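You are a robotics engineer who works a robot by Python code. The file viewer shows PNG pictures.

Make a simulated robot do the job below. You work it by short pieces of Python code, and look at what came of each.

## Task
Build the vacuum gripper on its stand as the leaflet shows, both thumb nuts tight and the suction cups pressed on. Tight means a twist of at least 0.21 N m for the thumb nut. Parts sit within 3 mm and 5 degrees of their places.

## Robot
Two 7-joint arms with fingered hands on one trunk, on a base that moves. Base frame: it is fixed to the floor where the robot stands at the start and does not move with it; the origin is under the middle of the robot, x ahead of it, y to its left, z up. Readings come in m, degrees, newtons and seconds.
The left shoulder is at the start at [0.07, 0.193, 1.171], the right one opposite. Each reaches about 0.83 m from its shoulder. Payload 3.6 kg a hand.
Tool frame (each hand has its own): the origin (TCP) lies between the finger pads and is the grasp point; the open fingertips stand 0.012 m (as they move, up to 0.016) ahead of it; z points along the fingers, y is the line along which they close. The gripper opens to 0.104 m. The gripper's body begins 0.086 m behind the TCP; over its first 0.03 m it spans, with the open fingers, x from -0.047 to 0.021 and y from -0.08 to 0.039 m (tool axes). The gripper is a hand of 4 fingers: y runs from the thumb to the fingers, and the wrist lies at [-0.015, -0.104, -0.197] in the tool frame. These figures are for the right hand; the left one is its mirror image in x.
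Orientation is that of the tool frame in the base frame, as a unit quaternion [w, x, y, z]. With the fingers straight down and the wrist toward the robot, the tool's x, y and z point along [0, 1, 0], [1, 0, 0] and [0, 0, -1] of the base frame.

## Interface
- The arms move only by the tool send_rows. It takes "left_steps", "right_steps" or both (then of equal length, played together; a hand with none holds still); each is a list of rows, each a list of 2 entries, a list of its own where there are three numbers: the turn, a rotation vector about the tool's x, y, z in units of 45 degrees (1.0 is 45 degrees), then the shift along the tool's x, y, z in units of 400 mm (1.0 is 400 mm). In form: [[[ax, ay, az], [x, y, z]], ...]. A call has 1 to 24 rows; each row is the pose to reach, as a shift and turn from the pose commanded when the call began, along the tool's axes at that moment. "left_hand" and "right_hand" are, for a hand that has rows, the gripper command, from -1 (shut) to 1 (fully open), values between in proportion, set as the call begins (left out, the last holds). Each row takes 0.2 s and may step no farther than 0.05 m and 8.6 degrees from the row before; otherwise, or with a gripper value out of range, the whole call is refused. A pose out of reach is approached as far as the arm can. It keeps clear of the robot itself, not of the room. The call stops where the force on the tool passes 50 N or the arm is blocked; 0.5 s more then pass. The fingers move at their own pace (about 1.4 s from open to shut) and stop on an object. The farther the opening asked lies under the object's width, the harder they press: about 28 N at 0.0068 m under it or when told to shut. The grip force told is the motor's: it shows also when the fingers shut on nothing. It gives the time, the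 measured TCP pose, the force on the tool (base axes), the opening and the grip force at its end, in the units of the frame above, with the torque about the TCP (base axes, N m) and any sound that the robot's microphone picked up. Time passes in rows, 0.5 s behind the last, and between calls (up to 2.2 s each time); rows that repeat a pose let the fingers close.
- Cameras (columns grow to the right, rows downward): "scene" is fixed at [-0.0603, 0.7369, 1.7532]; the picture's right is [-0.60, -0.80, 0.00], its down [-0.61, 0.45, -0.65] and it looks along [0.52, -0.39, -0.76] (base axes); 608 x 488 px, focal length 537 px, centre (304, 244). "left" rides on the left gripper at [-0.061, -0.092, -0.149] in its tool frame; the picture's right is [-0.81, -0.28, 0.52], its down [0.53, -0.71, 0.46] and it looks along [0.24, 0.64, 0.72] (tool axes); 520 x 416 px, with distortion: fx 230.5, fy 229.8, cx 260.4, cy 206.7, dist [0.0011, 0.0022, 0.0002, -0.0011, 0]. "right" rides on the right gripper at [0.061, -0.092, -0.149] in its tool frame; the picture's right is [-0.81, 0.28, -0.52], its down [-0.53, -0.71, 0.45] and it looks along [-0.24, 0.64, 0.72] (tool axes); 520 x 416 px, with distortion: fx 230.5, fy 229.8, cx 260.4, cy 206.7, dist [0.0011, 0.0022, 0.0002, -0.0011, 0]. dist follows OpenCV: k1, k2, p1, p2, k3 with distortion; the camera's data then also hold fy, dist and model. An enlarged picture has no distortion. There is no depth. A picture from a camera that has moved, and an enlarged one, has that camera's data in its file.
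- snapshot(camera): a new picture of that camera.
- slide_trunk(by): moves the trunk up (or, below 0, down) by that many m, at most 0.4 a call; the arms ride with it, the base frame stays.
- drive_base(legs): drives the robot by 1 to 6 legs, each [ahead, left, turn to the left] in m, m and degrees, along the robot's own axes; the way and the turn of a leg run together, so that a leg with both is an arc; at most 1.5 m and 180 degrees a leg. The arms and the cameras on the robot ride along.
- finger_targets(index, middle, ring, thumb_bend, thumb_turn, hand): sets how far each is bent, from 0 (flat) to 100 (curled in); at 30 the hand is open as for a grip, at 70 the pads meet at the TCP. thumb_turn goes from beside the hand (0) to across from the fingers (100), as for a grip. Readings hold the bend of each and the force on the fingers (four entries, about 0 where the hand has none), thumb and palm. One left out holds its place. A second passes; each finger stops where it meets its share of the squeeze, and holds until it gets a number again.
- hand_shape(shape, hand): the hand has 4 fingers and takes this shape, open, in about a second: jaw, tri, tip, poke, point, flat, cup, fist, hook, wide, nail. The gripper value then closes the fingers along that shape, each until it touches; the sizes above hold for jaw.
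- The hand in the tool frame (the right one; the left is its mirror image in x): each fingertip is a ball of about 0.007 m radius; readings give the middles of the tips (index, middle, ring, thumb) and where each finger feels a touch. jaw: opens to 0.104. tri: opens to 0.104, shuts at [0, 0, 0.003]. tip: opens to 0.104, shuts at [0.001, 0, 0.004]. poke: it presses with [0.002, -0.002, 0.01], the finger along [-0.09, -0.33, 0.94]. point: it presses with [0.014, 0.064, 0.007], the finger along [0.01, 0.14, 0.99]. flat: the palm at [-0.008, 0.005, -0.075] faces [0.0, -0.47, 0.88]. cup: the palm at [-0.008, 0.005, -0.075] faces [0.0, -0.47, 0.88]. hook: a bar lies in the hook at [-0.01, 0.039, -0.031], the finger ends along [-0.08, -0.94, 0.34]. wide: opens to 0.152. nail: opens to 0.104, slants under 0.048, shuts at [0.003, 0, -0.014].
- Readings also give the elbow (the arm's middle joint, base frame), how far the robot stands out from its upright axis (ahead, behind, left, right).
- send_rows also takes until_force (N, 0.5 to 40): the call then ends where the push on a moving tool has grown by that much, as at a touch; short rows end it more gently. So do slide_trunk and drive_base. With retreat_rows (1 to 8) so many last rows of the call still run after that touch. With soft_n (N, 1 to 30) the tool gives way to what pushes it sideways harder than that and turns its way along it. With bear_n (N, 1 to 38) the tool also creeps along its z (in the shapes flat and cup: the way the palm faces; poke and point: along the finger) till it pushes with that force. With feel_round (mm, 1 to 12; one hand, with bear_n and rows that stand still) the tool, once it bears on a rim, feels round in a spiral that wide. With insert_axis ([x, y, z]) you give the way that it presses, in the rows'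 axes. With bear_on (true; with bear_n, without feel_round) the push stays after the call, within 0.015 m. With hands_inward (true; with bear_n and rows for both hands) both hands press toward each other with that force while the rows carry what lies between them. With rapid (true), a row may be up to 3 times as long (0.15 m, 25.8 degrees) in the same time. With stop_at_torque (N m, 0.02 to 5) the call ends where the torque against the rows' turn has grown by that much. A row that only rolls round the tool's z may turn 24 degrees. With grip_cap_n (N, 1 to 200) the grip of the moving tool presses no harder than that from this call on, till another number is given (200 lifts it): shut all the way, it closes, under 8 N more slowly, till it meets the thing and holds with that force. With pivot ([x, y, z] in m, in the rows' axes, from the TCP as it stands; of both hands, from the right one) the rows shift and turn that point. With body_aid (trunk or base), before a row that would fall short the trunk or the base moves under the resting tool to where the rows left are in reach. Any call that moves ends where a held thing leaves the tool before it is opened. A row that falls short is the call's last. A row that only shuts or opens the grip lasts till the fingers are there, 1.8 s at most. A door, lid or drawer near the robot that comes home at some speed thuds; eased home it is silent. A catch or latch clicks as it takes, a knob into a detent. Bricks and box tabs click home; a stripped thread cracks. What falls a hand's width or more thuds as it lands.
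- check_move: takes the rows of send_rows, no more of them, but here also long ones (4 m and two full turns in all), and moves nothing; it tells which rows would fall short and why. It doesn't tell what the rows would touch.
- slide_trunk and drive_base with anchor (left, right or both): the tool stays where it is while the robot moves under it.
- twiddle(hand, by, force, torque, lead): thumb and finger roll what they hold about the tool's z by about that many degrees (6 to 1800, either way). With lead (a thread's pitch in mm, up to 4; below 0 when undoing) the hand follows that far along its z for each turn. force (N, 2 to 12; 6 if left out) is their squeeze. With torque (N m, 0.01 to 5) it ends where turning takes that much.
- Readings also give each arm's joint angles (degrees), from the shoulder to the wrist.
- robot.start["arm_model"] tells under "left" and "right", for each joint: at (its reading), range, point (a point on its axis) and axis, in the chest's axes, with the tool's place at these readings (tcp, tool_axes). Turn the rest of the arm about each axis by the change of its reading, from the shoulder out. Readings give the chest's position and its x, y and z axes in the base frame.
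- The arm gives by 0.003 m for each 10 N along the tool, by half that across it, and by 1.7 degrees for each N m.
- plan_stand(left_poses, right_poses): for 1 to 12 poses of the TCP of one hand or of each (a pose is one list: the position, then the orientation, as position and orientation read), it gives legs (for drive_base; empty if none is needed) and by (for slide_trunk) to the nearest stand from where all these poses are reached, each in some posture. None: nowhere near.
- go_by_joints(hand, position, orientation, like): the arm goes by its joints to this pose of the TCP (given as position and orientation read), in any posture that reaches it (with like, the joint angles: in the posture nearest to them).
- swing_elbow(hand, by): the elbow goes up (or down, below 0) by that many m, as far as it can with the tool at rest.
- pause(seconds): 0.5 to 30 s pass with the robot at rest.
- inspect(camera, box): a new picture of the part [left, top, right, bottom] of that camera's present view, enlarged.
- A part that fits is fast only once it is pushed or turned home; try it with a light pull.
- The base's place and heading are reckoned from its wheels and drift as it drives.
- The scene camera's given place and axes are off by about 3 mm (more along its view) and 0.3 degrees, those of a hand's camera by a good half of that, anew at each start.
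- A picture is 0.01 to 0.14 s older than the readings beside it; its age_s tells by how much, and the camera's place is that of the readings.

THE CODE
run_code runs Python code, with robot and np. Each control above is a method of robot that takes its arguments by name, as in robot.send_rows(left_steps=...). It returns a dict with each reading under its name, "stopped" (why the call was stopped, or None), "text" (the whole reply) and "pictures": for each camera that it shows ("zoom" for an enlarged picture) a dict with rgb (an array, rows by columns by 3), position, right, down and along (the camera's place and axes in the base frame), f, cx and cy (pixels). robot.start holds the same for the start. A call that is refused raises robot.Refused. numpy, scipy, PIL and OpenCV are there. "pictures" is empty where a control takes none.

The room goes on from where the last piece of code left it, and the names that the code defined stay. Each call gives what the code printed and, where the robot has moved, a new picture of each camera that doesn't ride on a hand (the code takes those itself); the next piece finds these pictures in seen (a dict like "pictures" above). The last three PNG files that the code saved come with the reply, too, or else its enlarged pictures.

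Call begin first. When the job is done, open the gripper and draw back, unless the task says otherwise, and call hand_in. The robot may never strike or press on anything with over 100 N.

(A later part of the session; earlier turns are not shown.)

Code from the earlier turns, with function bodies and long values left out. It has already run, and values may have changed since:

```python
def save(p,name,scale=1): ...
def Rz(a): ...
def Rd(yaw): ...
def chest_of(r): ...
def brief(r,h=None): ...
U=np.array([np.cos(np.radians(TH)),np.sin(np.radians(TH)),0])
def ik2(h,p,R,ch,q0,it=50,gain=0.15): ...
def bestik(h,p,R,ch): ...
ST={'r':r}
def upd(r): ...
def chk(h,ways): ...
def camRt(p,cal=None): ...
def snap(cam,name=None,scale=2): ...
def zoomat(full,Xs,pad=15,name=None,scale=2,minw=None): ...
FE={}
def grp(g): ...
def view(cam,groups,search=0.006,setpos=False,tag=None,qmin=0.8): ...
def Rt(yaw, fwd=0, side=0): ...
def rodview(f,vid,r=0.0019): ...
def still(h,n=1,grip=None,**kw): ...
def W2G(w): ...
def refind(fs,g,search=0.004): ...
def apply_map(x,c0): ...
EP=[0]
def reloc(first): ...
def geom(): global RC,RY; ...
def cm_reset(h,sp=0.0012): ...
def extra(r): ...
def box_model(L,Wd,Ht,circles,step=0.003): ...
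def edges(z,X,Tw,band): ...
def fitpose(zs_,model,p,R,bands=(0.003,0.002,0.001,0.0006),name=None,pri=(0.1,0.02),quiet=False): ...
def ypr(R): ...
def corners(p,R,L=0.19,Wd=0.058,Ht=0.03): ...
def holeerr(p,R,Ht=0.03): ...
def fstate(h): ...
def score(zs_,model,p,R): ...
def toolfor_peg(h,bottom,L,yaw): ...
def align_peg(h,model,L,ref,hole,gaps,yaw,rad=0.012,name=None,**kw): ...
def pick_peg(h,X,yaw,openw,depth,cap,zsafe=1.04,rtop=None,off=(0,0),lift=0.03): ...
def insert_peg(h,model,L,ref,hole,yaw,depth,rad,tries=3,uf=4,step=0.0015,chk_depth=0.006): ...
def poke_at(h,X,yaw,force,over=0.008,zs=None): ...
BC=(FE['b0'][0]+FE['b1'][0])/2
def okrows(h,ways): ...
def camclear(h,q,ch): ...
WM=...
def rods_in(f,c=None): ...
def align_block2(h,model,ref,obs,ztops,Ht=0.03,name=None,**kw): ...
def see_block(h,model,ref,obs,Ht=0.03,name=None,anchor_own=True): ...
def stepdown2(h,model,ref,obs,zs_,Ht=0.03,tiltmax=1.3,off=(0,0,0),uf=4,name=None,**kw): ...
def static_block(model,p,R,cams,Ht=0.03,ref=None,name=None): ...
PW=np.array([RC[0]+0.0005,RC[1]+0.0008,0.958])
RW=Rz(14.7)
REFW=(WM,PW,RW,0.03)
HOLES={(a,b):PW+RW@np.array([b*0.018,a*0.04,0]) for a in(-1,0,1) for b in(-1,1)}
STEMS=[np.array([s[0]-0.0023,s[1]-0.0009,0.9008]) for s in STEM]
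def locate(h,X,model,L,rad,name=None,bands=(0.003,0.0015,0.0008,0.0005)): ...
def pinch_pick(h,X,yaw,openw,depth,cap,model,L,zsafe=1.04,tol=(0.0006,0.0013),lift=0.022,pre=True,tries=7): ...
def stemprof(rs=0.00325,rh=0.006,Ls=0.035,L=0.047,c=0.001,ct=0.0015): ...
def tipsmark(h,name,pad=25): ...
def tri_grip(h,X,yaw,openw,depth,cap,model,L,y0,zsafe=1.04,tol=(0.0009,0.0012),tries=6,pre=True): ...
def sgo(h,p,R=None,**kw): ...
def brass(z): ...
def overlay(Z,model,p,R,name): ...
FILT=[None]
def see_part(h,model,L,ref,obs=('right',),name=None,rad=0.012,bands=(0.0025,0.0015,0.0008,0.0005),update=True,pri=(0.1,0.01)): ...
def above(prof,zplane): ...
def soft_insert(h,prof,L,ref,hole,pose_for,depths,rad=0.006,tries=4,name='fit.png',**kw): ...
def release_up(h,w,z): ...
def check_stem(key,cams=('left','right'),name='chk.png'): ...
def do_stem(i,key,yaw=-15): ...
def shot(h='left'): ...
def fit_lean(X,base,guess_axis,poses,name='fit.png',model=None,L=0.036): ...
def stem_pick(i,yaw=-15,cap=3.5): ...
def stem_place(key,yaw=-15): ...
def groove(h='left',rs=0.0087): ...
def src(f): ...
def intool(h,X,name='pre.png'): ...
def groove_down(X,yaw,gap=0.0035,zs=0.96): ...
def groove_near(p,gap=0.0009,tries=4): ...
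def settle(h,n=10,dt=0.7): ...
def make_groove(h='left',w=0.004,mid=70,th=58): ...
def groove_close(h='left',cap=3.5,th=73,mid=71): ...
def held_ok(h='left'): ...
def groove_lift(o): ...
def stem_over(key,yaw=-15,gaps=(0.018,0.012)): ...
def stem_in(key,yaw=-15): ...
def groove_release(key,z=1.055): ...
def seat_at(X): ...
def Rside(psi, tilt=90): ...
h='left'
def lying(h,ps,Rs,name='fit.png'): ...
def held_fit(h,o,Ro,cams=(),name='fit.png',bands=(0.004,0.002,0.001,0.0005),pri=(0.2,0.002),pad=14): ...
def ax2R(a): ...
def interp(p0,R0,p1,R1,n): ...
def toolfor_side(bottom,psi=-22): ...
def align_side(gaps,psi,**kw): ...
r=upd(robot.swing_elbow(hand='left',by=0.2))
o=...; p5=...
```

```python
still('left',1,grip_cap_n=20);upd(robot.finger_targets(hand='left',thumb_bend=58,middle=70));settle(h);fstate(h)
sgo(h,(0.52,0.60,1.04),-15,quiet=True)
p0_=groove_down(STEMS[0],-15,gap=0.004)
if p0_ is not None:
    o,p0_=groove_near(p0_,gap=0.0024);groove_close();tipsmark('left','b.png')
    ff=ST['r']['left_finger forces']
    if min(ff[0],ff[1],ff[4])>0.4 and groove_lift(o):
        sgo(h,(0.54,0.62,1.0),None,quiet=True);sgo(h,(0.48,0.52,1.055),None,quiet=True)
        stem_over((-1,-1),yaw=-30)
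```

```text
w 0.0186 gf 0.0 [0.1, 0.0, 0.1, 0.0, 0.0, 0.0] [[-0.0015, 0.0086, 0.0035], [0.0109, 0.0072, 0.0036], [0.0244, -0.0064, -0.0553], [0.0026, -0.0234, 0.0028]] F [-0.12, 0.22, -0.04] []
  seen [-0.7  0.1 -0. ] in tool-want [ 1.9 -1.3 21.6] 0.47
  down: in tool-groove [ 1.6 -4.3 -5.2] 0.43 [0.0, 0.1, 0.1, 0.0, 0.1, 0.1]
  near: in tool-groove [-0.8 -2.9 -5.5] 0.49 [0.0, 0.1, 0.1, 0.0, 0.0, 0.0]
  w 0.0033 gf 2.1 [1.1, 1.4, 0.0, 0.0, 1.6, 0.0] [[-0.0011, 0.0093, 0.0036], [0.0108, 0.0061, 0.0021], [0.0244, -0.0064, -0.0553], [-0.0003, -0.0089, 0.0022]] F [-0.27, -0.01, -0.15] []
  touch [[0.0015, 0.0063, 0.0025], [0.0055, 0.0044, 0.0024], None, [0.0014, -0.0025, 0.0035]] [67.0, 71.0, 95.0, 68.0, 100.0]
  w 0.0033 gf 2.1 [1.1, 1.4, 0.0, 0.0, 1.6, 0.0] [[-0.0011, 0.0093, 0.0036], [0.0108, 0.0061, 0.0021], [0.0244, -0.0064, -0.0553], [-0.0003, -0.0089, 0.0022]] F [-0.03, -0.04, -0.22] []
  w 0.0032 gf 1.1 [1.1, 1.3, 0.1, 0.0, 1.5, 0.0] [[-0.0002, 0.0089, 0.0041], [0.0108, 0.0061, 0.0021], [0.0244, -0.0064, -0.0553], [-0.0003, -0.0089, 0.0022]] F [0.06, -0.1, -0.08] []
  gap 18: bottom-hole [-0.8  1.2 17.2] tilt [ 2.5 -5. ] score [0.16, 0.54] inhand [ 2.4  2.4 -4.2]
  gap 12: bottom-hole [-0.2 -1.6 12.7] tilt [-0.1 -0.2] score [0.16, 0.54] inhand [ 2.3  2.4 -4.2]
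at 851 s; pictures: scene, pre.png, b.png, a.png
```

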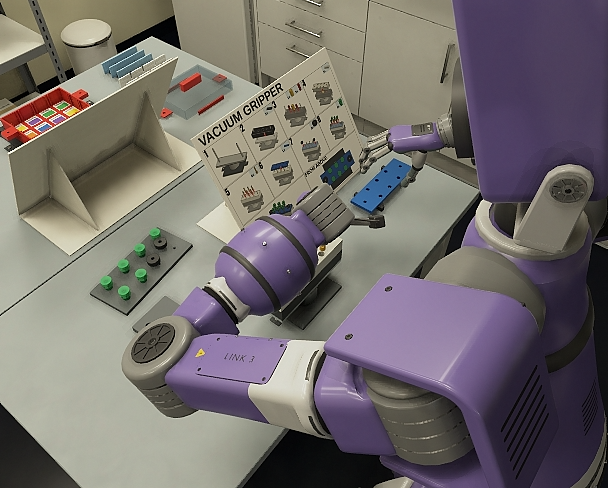

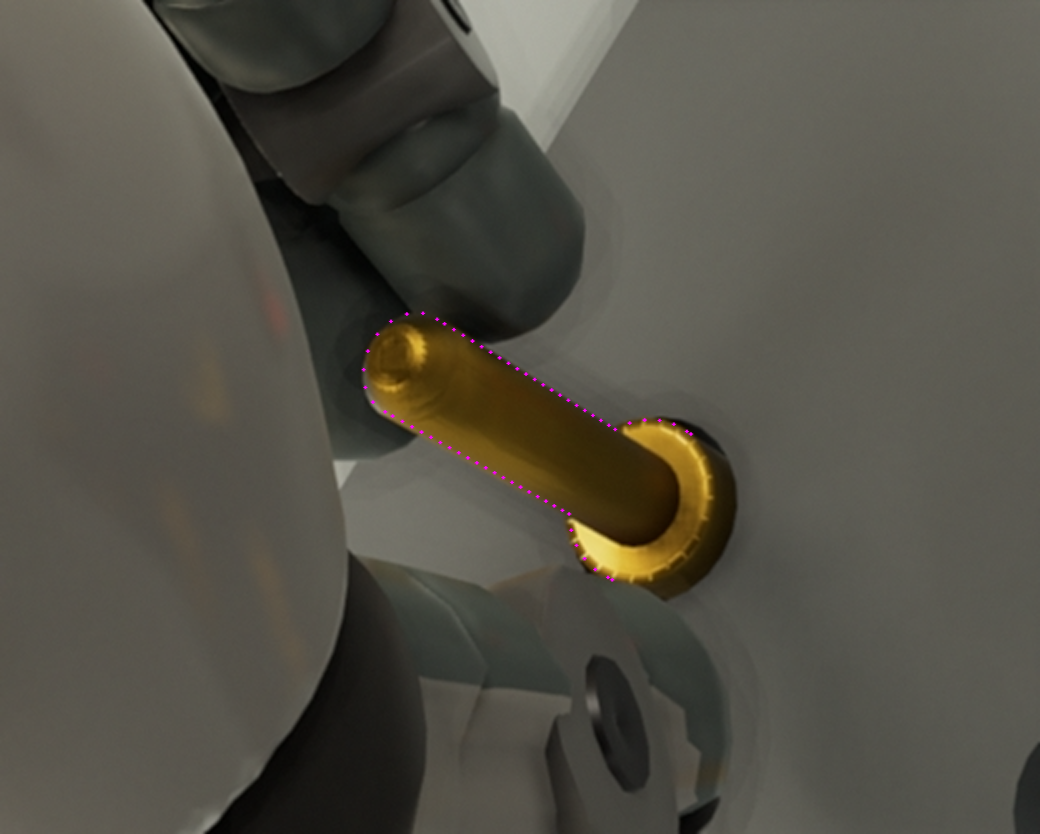

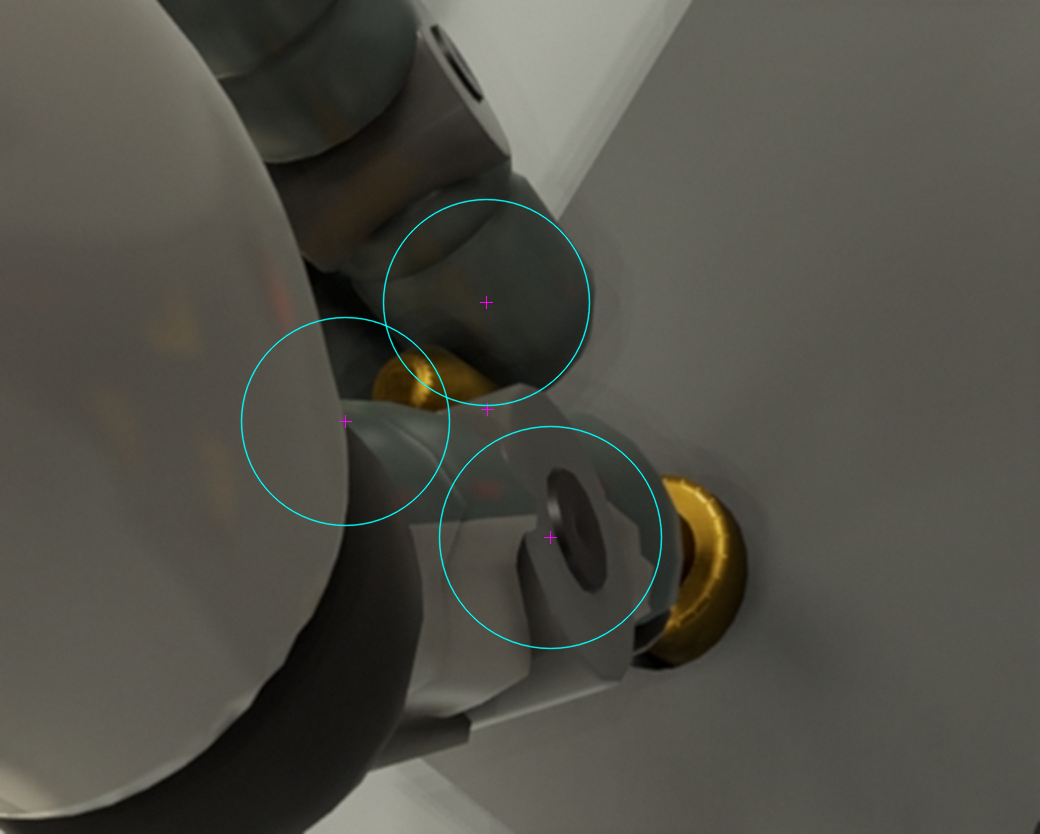

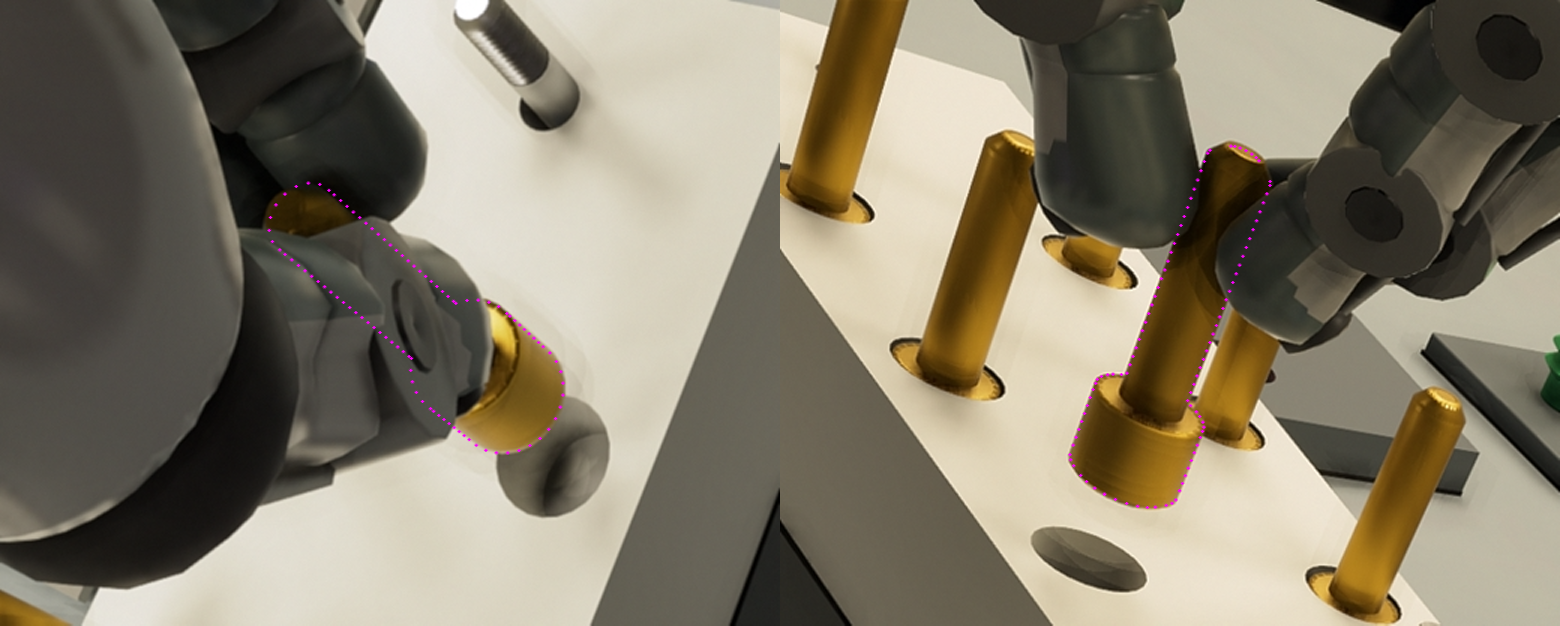

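```python
if stem_in((-1,-1),yaw=-30):
    groove_release((-1,-1));ST_TOP={}
    for k in HOLES: ST_TOP[k]=check_stem(k,name=None)[0]
    snap('left','b.png')
```

```text
gap 8: bottom-hole [-0.5 -0.4  8.7] tilt [0.3 0.8] score [0.08, 0.56] inhand [ 2.7  2.1 -4.5]
  gap 4: bottom-hole [ 0.1 -1.   5.5] tilt [-0.4 -0.7] score [0.16, 0.55] inhand [ 2.3  2.3 -4.2]
  gap 6: bottom-hole [-0.3  0.   6.4] tilt [-0.1 -0.3] score [0.16, 0.58] inhand [ 2.3  2.4 -4.3]
  gap 3: bottom-hole [-0.4 -0.   3.3] tilt [-0.1 -0.2] score [0.15, 0.56] inhand [ 2.3  2.3 -4.3]
  depth 2.0: bottom [ 0.3  0.8 -2. ] tilt [-0.  -0.1] slip [ 0.  -0.   0.1] [0.13, 0.56]
  depth 5.0: bottom [-0.2  0.  -4.6] tilt [-0.1 -0.4] slip [-0.1 -0.2 -0.2] [0.13, 0.56]
  depth 8.0: bottom [ 0.1 -0.4 -7.6] tilt [0.7 1.3] slip [ 0.2  0.2 -0.4] [0.09, 0.62]
  w 0.0032 gf 1.4 [1.1, 1.5, 0.0, 0.0, 1.5, 0.1] [[-0.0002, 0.0089, 0.0041], [0.0108, 0.0061, 0.0021], [0.0244, -0.0064, -0.0553], [-0.0003, -0.0089, 0.0022]] F [-0.03, 0.58, -0.5] []
  w 0.013 gf 0.1 [0.0, 0.1, 0.0, 0.1, 0.0, 0.0] [[-0.0002, 0.0089, 0.0041], [0.0112, 0.0051, 0.0018], [0.0244, -0.0064, -0.0553], [0.001, -0.0192, 0.0026]] F [-0.01, 0.28, 0.03] []
 stem (-1, -1) top-hole [ 0.1  0.1 33.4] tilt [ 0. -0.] [0.79, 0.75]
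 stem (-1, -1) top-hole [ 0.1  0.1 33.4] tilt [0.  0.1] [0.79, 0.72]
 stem (-1, 1) top-hole [ 0.2 -0.2 33.4] tilt [0.1 0.1] [0.68, 0.87]
 stem (0, -1) top-hole [ 0.1  0.3 33.4] tilt [ 0.1 -0. ] [0.7, 0.67]
 stem (0, 1) top-hole [ 0.1 -0.1 33.3] tilt [0.1 0.1] [0.72, 0.79]
 stem (1, -1) top-hole [ 0.1 -0.1 33.3] tilt [0.1 0.1] [0.67, 0.78]
 stem (1, 1) top-hole [-0.2  0.3 33.3] tilt [0.1 0.2] [0.69, 0.86]
at 868 s; pictures: scene, fit.png, chk.png, b.png
```

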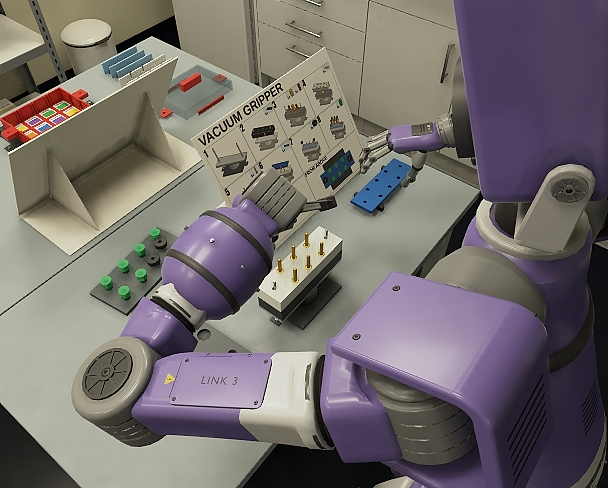

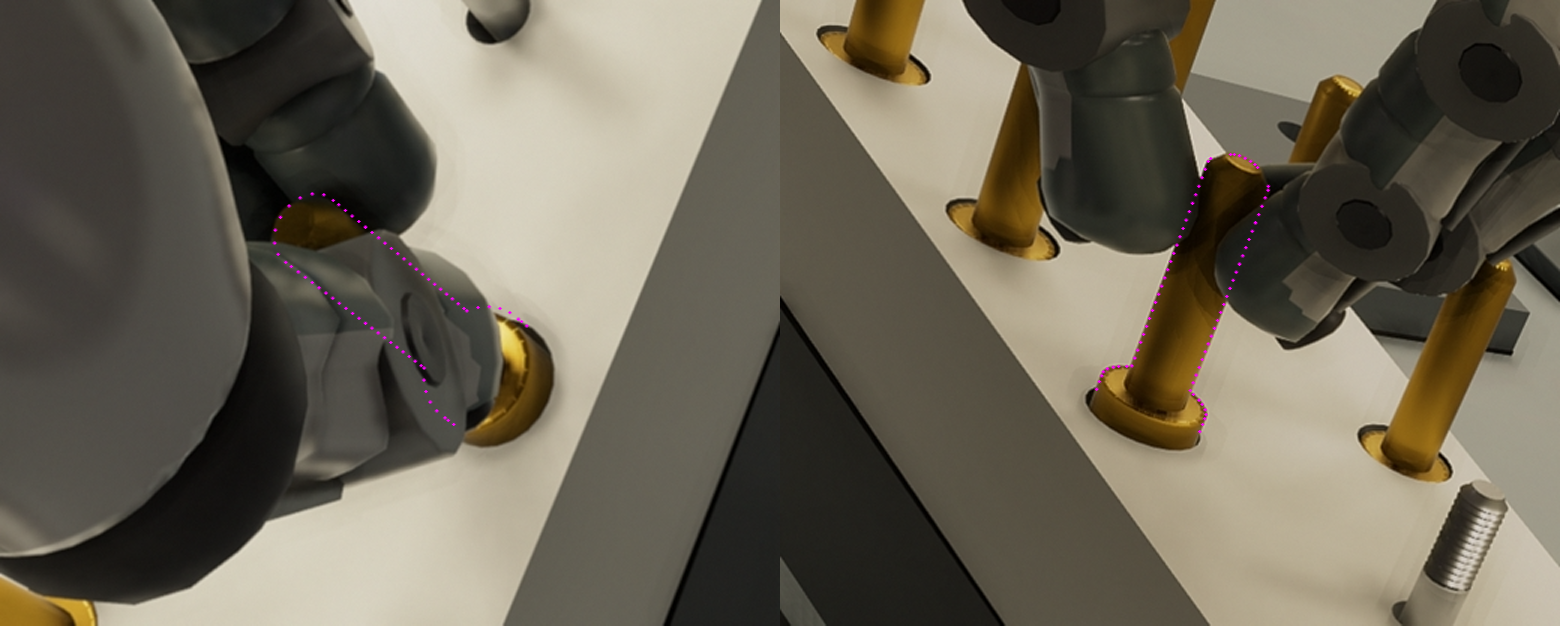

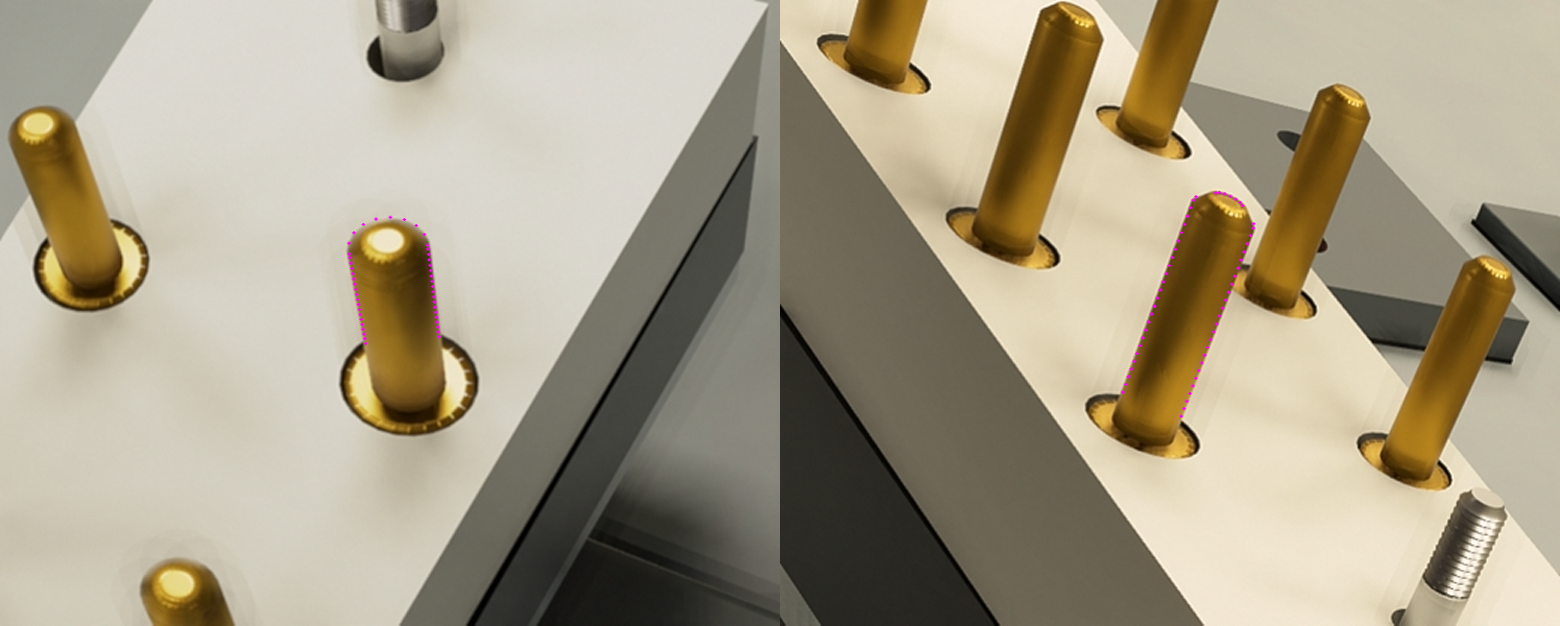

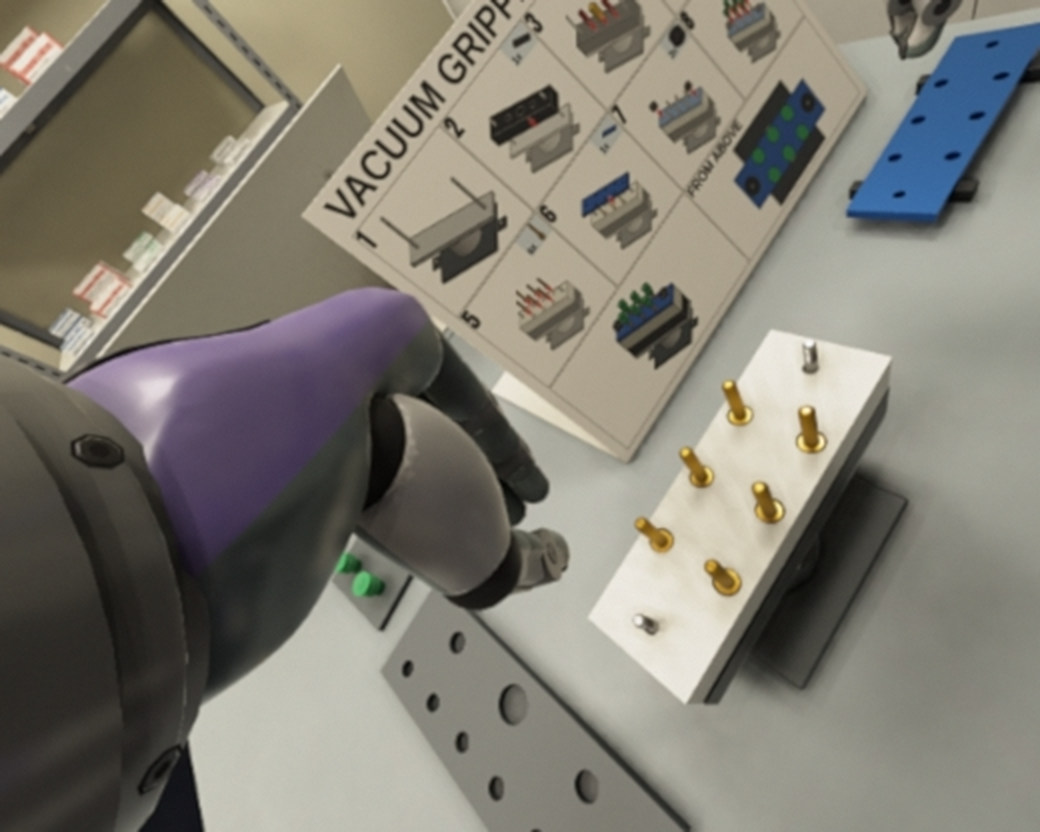

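```python
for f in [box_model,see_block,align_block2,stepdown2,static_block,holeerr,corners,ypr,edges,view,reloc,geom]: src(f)
ch=chest_of(ST['r'])
for nm,p_ in [('plate',(0.577,0.012,0.868)),('plate up',(0.577,0.012,0.93)),('stand',(0.4455,0.3547,0.965)),('stand up',(0.4455,0.3547,1.03)),('stand r',(0.4495,0.34,1.03))]:
    b=bestik('right',p_,Rd(15),ch);print(nm,None if b is None else (b[0].round(0),b[2].round(0)))
print(BC,[ (k,FE[k].round(4)) for k in FE if k[0] in 'br'])
```

```text
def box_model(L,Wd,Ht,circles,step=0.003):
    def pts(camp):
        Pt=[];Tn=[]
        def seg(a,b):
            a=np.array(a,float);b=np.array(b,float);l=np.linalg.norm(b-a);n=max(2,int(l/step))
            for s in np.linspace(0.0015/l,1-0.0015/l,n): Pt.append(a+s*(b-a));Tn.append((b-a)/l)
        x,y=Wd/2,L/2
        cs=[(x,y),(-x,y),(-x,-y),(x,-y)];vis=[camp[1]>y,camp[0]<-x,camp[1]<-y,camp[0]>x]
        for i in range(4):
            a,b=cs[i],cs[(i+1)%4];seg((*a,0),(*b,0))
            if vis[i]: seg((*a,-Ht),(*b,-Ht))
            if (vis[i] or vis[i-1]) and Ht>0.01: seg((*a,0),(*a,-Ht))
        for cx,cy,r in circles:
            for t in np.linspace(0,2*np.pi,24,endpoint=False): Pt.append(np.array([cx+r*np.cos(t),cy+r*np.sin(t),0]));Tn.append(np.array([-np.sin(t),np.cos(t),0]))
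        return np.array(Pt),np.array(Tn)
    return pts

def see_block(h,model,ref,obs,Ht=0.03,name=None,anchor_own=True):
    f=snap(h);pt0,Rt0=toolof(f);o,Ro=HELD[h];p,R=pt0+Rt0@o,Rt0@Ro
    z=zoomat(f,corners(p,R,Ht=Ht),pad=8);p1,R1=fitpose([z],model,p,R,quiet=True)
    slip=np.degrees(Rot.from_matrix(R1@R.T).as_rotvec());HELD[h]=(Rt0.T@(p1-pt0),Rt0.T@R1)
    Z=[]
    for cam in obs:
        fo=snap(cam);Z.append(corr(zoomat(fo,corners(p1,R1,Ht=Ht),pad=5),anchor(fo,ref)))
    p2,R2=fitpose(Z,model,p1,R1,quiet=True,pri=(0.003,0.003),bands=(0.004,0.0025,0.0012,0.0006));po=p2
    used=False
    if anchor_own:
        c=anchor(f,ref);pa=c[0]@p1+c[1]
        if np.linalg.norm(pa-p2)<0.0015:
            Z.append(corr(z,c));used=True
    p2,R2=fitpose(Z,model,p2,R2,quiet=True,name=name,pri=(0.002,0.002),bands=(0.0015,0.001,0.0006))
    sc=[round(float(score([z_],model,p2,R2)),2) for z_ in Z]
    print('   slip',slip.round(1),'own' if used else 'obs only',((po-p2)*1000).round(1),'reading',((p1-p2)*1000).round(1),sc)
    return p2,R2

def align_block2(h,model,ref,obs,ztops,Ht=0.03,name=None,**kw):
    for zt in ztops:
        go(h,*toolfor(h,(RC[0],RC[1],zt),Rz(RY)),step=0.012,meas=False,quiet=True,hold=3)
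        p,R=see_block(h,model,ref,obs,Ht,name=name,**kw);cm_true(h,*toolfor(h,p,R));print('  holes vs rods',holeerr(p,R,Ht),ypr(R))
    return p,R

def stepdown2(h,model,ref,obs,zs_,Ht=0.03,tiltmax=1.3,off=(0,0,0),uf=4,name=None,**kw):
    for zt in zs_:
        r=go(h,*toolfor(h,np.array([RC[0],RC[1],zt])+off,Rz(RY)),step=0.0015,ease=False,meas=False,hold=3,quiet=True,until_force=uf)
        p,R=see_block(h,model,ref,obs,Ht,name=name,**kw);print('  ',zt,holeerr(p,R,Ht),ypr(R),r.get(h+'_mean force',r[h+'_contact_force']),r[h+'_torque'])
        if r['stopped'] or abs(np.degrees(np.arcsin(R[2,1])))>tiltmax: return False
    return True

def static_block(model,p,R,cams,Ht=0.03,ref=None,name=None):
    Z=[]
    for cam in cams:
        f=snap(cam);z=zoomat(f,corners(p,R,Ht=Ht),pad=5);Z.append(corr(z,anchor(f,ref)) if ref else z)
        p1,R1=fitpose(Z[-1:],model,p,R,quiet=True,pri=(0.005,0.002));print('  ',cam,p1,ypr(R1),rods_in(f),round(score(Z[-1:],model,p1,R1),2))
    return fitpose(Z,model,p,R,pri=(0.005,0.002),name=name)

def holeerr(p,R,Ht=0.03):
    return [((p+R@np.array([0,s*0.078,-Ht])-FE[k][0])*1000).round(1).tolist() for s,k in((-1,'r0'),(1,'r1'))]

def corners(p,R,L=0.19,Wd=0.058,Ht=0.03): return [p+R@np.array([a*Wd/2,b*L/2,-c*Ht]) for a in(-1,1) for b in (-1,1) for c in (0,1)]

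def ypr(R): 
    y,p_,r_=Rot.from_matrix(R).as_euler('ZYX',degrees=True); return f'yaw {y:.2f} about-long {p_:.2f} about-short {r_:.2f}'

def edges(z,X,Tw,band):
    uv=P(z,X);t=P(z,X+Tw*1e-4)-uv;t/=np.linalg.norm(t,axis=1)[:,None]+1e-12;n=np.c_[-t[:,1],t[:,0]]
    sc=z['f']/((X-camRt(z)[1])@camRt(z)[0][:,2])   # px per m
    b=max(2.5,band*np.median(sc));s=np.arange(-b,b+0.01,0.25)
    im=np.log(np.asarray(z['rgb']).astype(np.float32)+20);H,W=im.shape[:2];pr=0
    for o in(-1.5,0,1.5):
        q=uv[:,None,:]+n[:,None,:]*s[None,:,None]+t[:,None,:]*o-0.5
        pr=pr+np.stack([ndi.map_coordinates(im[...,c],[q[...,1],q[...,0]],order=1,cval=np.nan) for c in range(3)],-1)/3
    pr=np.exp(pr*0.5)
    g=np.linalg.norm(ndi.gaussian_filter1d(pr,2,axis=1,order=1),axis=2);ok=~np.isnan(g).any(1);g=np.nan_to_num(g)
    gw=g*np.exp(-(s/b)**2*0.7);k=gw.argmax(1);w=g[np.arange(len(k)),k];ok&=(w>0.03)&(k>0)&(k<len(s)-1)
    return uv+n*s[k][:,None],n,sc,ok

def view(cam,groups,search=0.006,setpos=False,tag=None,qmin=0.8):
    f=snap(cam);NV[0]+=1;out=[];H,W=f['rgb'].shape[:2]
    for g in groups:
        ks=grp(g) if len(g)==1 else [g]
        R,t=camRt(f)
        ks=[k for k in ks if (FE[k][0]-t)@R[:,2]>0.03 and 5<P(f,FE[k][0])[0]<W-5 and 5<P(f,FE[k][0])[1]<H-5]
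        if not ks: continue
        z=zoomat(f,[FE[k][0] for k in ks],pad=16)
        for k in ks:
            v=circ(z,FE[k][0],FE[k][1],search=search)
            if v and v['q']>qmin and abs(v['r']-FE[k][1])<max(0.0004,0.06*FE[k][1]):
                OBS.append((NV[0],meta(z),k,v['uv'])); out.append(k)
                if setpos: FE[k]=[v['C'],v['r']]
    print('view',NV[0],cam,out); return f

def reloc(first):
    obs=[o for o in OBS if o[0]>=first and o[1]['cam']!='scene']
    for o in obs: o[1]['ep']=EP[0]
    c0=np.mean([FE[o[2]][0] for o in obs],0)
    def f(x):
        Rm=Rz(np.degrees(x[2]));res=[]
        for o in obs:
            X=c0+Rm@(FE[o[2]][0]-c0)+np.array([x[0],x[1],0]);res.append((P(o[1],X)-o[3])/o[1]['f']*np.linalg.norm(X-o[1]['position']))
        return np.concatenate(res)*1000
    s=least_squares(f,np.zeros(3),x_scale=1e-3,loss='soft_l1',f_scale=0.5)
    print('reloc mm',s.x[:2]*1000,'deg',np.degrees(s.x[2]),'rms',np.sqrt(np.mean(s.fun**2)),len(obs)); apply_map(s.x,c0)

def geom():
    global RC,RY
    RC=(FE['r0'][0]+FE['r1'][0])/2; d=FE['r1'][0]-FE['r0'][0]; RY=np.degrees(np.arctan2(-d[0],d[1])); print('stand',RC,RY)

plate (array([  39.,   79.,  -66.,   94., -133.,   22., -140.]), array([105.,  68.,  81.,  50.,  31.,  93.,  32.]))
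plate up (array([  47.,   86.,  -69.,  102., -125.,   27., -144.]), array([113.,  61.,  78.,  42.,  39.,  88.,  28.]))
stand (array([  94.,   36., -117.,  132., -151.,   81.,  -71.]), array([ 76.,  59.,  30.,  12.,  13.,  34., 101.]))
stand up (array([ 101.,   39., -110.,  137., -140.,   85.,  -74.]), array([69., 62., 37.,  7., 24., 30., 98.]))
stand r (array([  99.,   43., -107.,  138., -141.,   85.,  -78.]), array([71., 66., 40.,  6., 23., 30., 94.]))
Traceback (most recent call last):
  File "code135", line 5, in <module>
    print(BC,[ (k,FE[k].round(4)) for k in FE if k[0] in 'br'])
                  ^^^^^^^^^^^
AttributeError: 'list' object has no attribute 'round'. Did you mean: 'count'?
at 868 s; pictures: none, as the robot has not moved
```

```python
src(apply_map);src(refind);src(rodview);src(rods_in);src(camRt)
print(BC,[ (k,FE[k][0].round(4),round(FE[k][1],4)) for k in FE if k[0] in 'br'])
ways=[((0.53,0.03,1.0),15),((0.577,0.012,0.93),15),((0.577,0.012,0.868),15),((0.577,0.012,0.93),15),((0.53,0.05,1.0),15),((0.47,0.2,1.03),15),((0.4455,0.3547,1.02),15),((0.4455,0.3547,0.963),15)]
print(chk('right',ways))
q=np.array(ST['r']['right_joint angles'])
for p_,y_ in ways:
    q,e,mg=ik2('right',p_,Rd(y_),ch,q,gain=0.02);print(q.round(0),round(e,1),mg.min().round(0),camclear('right',q,ch))
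ch2=(ch[0]-0.1*U,ch[1]);q=np.array(ST['r']['right_joint angles'])
for p_,y_ in ways:
    q,e,mg=ik2('right',p_,Rd(y_),ch2,q,gain=0.02);print(q.round(0),round(e,1),mg.min().round(0),camclear('right',q,ch2))
```

```text
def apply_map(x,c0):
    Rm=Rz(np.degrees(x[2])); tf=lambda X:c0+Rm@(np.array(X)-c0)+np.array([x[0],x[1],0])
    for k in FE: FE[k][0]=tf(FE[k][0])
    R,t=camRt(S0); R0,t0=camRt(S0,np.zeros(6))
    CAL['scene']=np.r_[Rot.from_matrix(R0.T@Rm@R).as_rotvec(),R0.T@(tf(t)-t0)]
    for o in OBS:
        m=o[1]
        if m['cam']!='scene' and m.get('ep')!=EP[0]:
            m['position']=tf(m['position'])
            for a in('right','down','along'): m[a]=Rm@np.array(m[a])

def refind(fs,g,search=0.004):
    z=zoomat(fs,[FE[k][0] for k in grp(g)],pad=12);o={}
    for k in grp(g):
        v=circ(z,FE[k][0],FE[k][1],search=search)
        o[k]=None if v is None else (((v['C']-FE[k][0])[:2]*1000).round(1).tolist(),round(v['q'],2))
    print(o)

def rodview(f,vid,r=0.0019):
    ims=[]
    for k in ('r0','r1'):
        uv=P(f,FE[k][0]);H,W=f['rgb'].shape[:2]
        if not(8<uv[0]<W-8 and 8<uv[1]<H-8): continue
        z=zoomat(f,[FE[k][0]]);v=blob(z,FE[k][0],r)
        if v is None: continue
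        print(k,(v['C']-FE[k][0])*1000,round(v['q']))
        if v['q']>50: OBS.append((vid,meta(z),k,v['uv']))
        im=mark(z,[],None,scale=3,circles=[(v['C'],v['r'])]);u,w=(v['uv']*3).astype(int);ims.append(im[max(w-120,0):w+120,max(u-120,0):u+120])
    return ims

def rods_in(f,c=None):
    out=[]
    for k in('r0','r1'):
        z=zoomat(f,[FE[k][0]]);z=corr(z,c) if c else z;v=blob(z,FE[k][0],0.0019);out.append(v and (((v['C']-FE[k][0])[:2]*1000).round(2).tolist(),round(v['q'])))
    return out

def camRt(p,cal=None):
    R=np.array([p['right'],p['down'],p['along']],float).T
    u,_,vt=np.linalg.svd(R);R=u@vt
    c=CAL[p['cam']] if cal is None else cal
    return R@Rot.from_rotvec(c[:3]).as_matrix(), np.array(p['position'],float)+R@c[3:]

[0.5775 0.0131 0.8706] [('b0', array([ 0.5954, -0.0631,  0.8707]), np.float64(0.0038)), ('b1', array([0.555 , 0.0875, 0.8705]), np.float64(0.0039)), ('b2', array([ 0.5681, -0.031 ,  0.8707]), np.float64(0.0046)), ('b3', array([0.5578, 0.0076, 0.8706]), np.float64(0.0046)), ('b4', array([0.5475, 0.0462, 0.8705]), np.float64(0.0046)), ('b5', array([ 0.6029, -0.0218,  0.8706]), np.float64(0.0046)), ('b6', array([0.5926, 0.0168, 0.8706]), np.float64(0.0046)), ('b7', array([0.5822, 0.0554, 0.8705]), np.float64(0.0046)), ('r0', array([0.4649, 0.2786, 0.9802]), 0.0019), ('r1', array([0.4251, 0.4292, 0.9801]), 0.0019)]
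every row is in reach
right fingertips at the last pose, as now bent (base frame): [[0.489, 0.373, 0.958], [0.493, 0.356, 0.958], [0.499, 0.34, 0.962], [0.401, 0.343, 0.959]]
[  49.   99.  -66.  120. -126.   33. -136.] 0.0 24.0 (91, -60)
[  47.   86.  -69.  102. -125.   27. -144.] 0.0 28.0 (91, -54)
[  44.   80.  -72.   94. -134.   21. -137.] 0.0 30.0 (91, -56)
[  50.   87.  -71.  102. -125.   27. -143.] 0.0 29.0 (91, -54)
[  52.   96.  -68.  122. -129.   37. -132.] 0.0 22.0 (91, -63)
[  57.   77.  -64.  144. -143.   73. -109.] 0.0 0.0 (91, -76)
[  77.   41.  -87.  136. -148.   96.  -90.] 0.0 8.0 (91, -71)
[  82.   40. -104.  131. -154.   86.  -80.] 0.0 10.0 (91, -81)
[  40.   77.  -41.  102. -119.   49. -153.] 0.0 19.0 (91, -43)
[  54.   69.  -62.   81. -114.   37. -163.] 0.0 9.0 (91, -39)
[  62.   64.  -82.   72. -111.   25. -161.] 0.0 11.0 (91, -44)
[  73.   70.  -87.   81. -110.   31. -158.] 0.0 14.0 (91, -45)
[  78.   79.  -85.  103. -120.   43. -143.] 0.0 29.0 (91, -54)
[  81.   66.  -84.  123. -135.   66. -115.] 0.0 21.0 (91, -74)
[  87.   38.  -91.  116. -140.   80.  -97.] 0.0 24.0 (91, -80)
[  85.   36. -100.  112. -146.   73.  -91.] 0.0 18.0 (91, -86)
at 868 s; pictures: scene
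```

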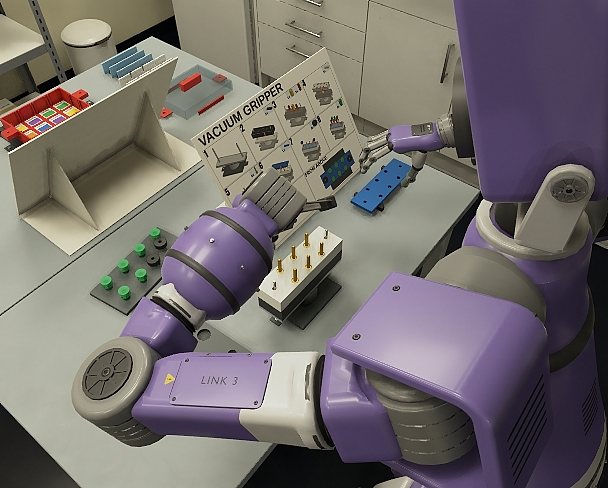

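```python
sgo('left',(0.43,0.60,1.05),-15,quiet=True)
upd(robot.hand_shape(shape='jaw',hand='left'));still('left',2,W2G(0.07),grip_cap_n=30)
r=upd(robot.drive_base(legs=[[-0.07,0,0]]));cm_reset('left');cm_reset('right');brief(r);print(extra(r),r['chest position'])
OBSL=((0.365,0.59,1.02),Rt(-20,20))
sgo('left',*OBSL);sgo('right',(0.46,0.10,1.01),Rt(48,22))
Z=[zoomat(snap(c),corners(PW,RW),pad=8) for c in('left','right')]
pw2,Rw2=fitpose(Z,WM,PW,RW,bands=(0.006,0.004,0.002,0.001,0.0006),name='fit.png');print((pw2-PW)*1000,ypr(Rw2),ypr(RW))
for z in Z: a,b=fitpose([z],WM,pw2,Rw2,bands=(0.002,0.001,0.0006),pri=(0.002,0.002));print((a-PW)*1000,ypr(b))
snap('left','a.png')
```

```text
t=874.0 stopped=None
 left: p=[0.3638, 0.5828, 1.0482] yaw=-15.3 tilt=0.2 F=[0.8, 0.1, -0.5] M=[-0.02, 0.0, 0.0] w=0.0712 gf=0.0 q=[73.2, 66.2, -71.8, 127.1, 58.2, -59.7, 34.2]
 right: p=[0.4228, 0.0899, 1.0115] yaw=47.9 tilt=22.1 F=[-0.2, 0.1, -0.6] M=[0.0, 0.0, 0.0] w=0.0787 gf=0.0 q=[49.1, 102.3, -79.5, 123.2, -143.1, -8.4, -145.1]
[] [0.0065, 0.3136, 1.3067]
left [0.3647 0.5905 1.0217] d=[-0.3  0.5  1.7] 0.1deg F=[0.25, -0.13, -0.13] M=[0.0, -0.01, 0.01] w=0.0712 gf=0.0 q=[56, 76, -71, 128, 32, -26, 42]
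right [0.4581 0.0997 1.0087] d=[-1.9 -0.3 -1.3] 0.1deg F=[0.28, -0.17, 0.11] M=[0.01, -0.03, 0.03] w=0.0787 gf=0.1 q=[31, 97, -58, 117, -155, -6, -129]
fit: 404/898 inliers, rms 0.073 mm
[1.5534 0.3546 0.4796] yaw 14.53 about-long -0.05 about-short -0.05 yaw 14.70 about-long 0.00 about-short 0.00
fit: 358/457 inliers, rms 0.070 mm
[1.2338 0.7137 0.8373] yaw 14.60 about-long -0.02 about-short 0.03
fit: 375/442 inliers, rms 0.062 mm
[ 0.6372  0.7768 -0.3257] yaw 14.49 about-long -0.18 about-short -0.23
at 877 s; pictures: scene, fit.png, a.png
```

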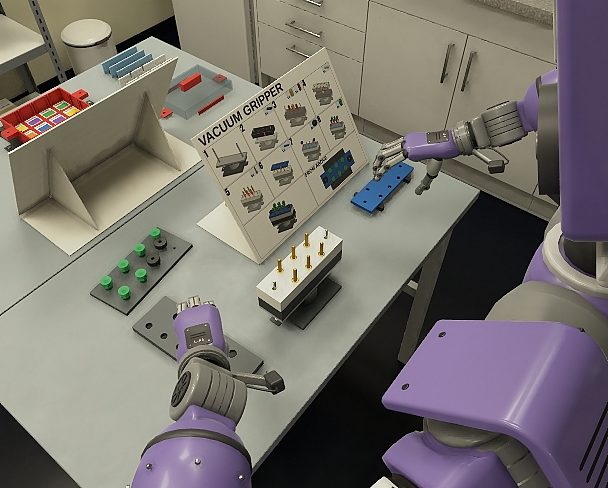

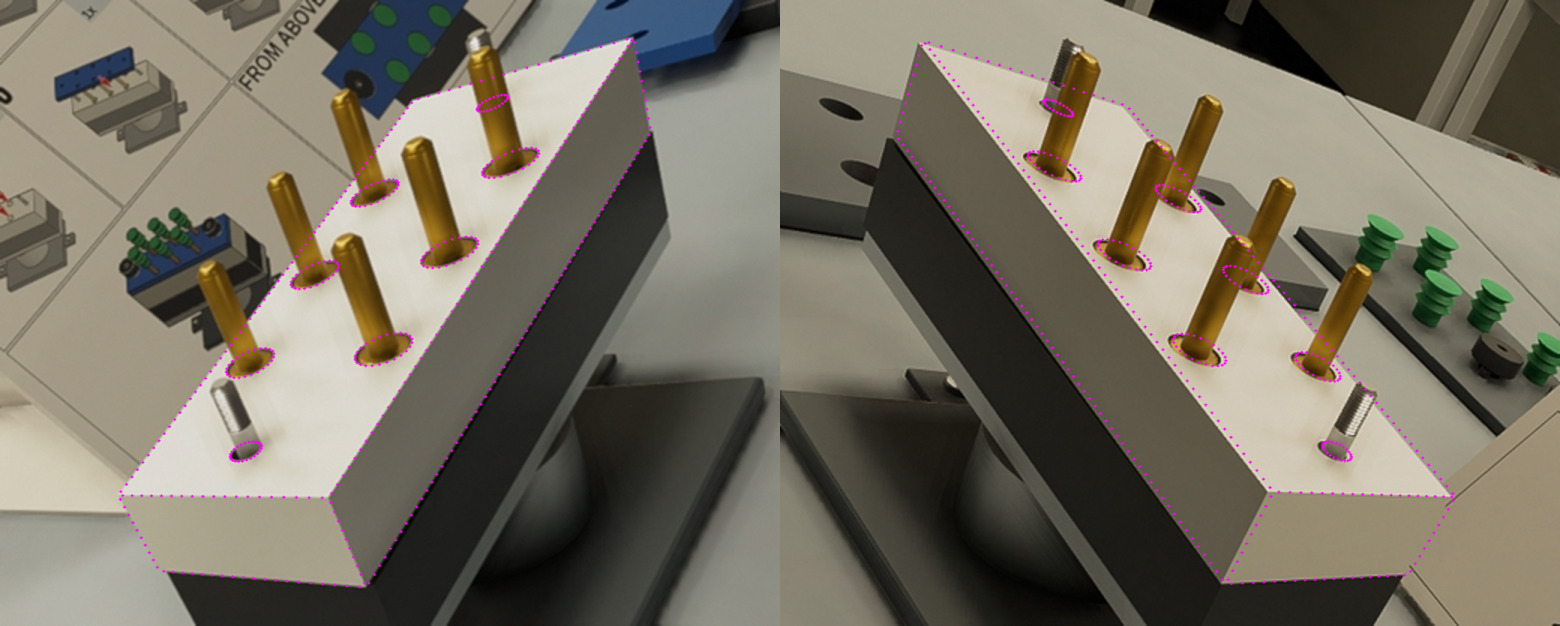

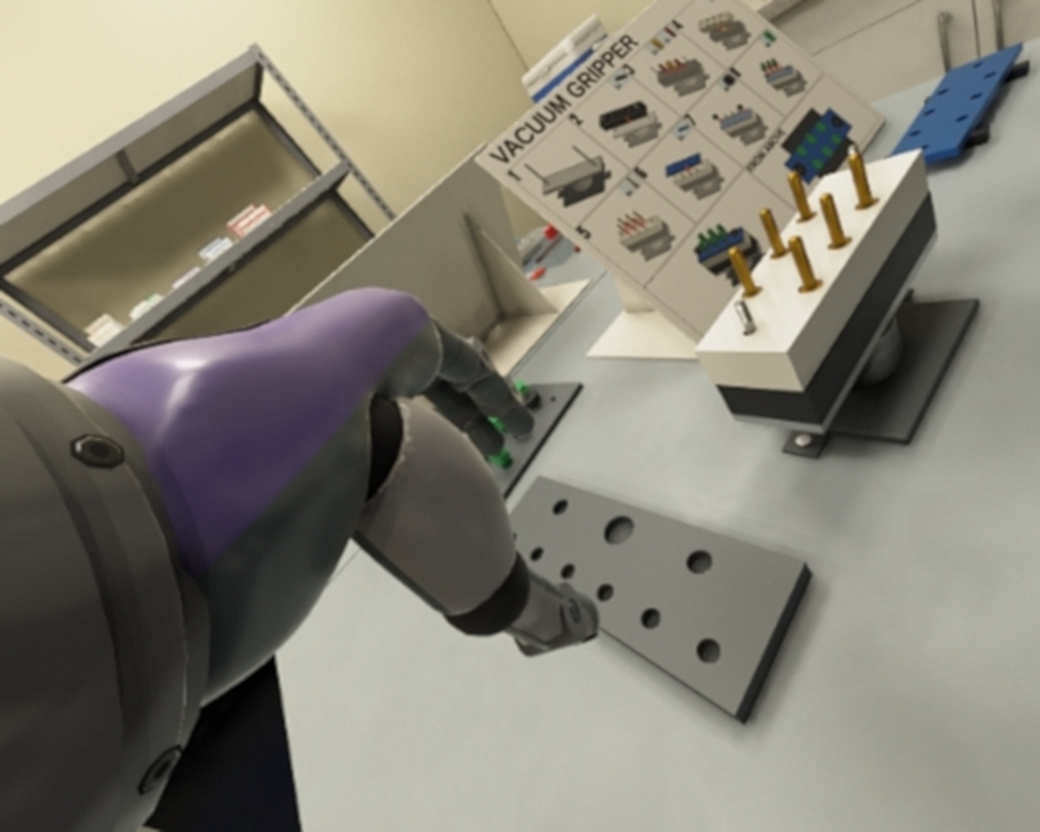

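```python
def shift_map(dx,dy,dyaw):
    global PW,RW,REFW,BC
    c0=PW.copy();Rm=Rz(dyaw);tf=lambda X:c0+Rm@(np.array(X)-c0)+np.array([dx,dy,0])
    EP[0]+=1;apply_map(np.array([dx,dy,np.radians(dyaw)]),c0)
    for k in HOLES: HOLES[k]=tf(HOLES[k])
    BC=tf(BC);PW=tf(PW);RW=Rm@RW;REFW=(REFW[0],PW,RW,REFW[3]);geom()
shift_map(0.0009,0.0007,-0.15);FILT[0]=None
h='right'
upd(robot.hand_shape(shape='jaw',hand=h));still(h,2,W2G(0.082),grip_cap_n=30)
PB=np.mean([FE[k][0] for k in grp('b')],0);d=FE['b1'][0]-FE['b0'][0];yB=np.degrees(np.arctan2(-d[0],d[1]));print(PB,yB)
HB=[(0,s*0.078,0.00385) for s in(-1,1)]+[(b*0.018,a*0.04,0.00457) for a in(-1,0,1) for b in(-1,1)]
r=sgo(h,(0.53,0.03,1.0),15);r=sgo(h,(PB[0],PB[1],0.93),yB,hold=3)
f=snap(h);z=zoomat(f,corners(PB,Rz(yB),Ht=0.008),pad=8)
for t_ in (0.005,0.006,0.007,0.008):
    m=box_model(0.19,0.058,t_,HB);a,b=fitpose([z],m,PB,Rz(yB),pri=(0.003,0.002),quiet=True);print(t_,a,ypr(b),round(score([z],m,a,b),3))
save(z,'a.png',2);save(f,'b.png',2)
```

```text
stand [0.4459 0.3546 0.9801] 14.645227008345628
[0.5752 0.0126 0.8706] 14.851079176520129
right [0.5323 0.0307 1.0007] d=[2.3 0.7 0.7] 0.1deg F=[0.26, 0.14, -0.02] M=[-0.02, -0.01, 0.02] w=0.0801 gf=0.0 q=[-22, 110, 0, 109, -123, 21, -123]
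right [0.5747 0.0135 0.9294] d=[-0.5  0.9 -0.6] 0.2deg F=[0.44, 0.06, -0.1] M=[0.0, -0.01, 0.02] w=0.0801 gf=0.0 q=[-54, 116, 18, 90, -127, 9, -117]
0.005 [0.5761 0.012  0.8696] yaw 14.97 about-long 0.24 about-short -0.00 0.482
0.006 [0.5761 0.012  0.8696] yaw 14.97 about-long 0.23 about-short 0.01 0.473
0.007 [0.5761 0.012  0.8696] yaw 14.98 about-long 0.26 about-short 0.03 0.465
0.008 [0.5762 0.012  0.8695] yaw 14.97 about-long 0.24 about-short -0.02 0.569
at 882 s; pictures: scene, a.png, b.png
```

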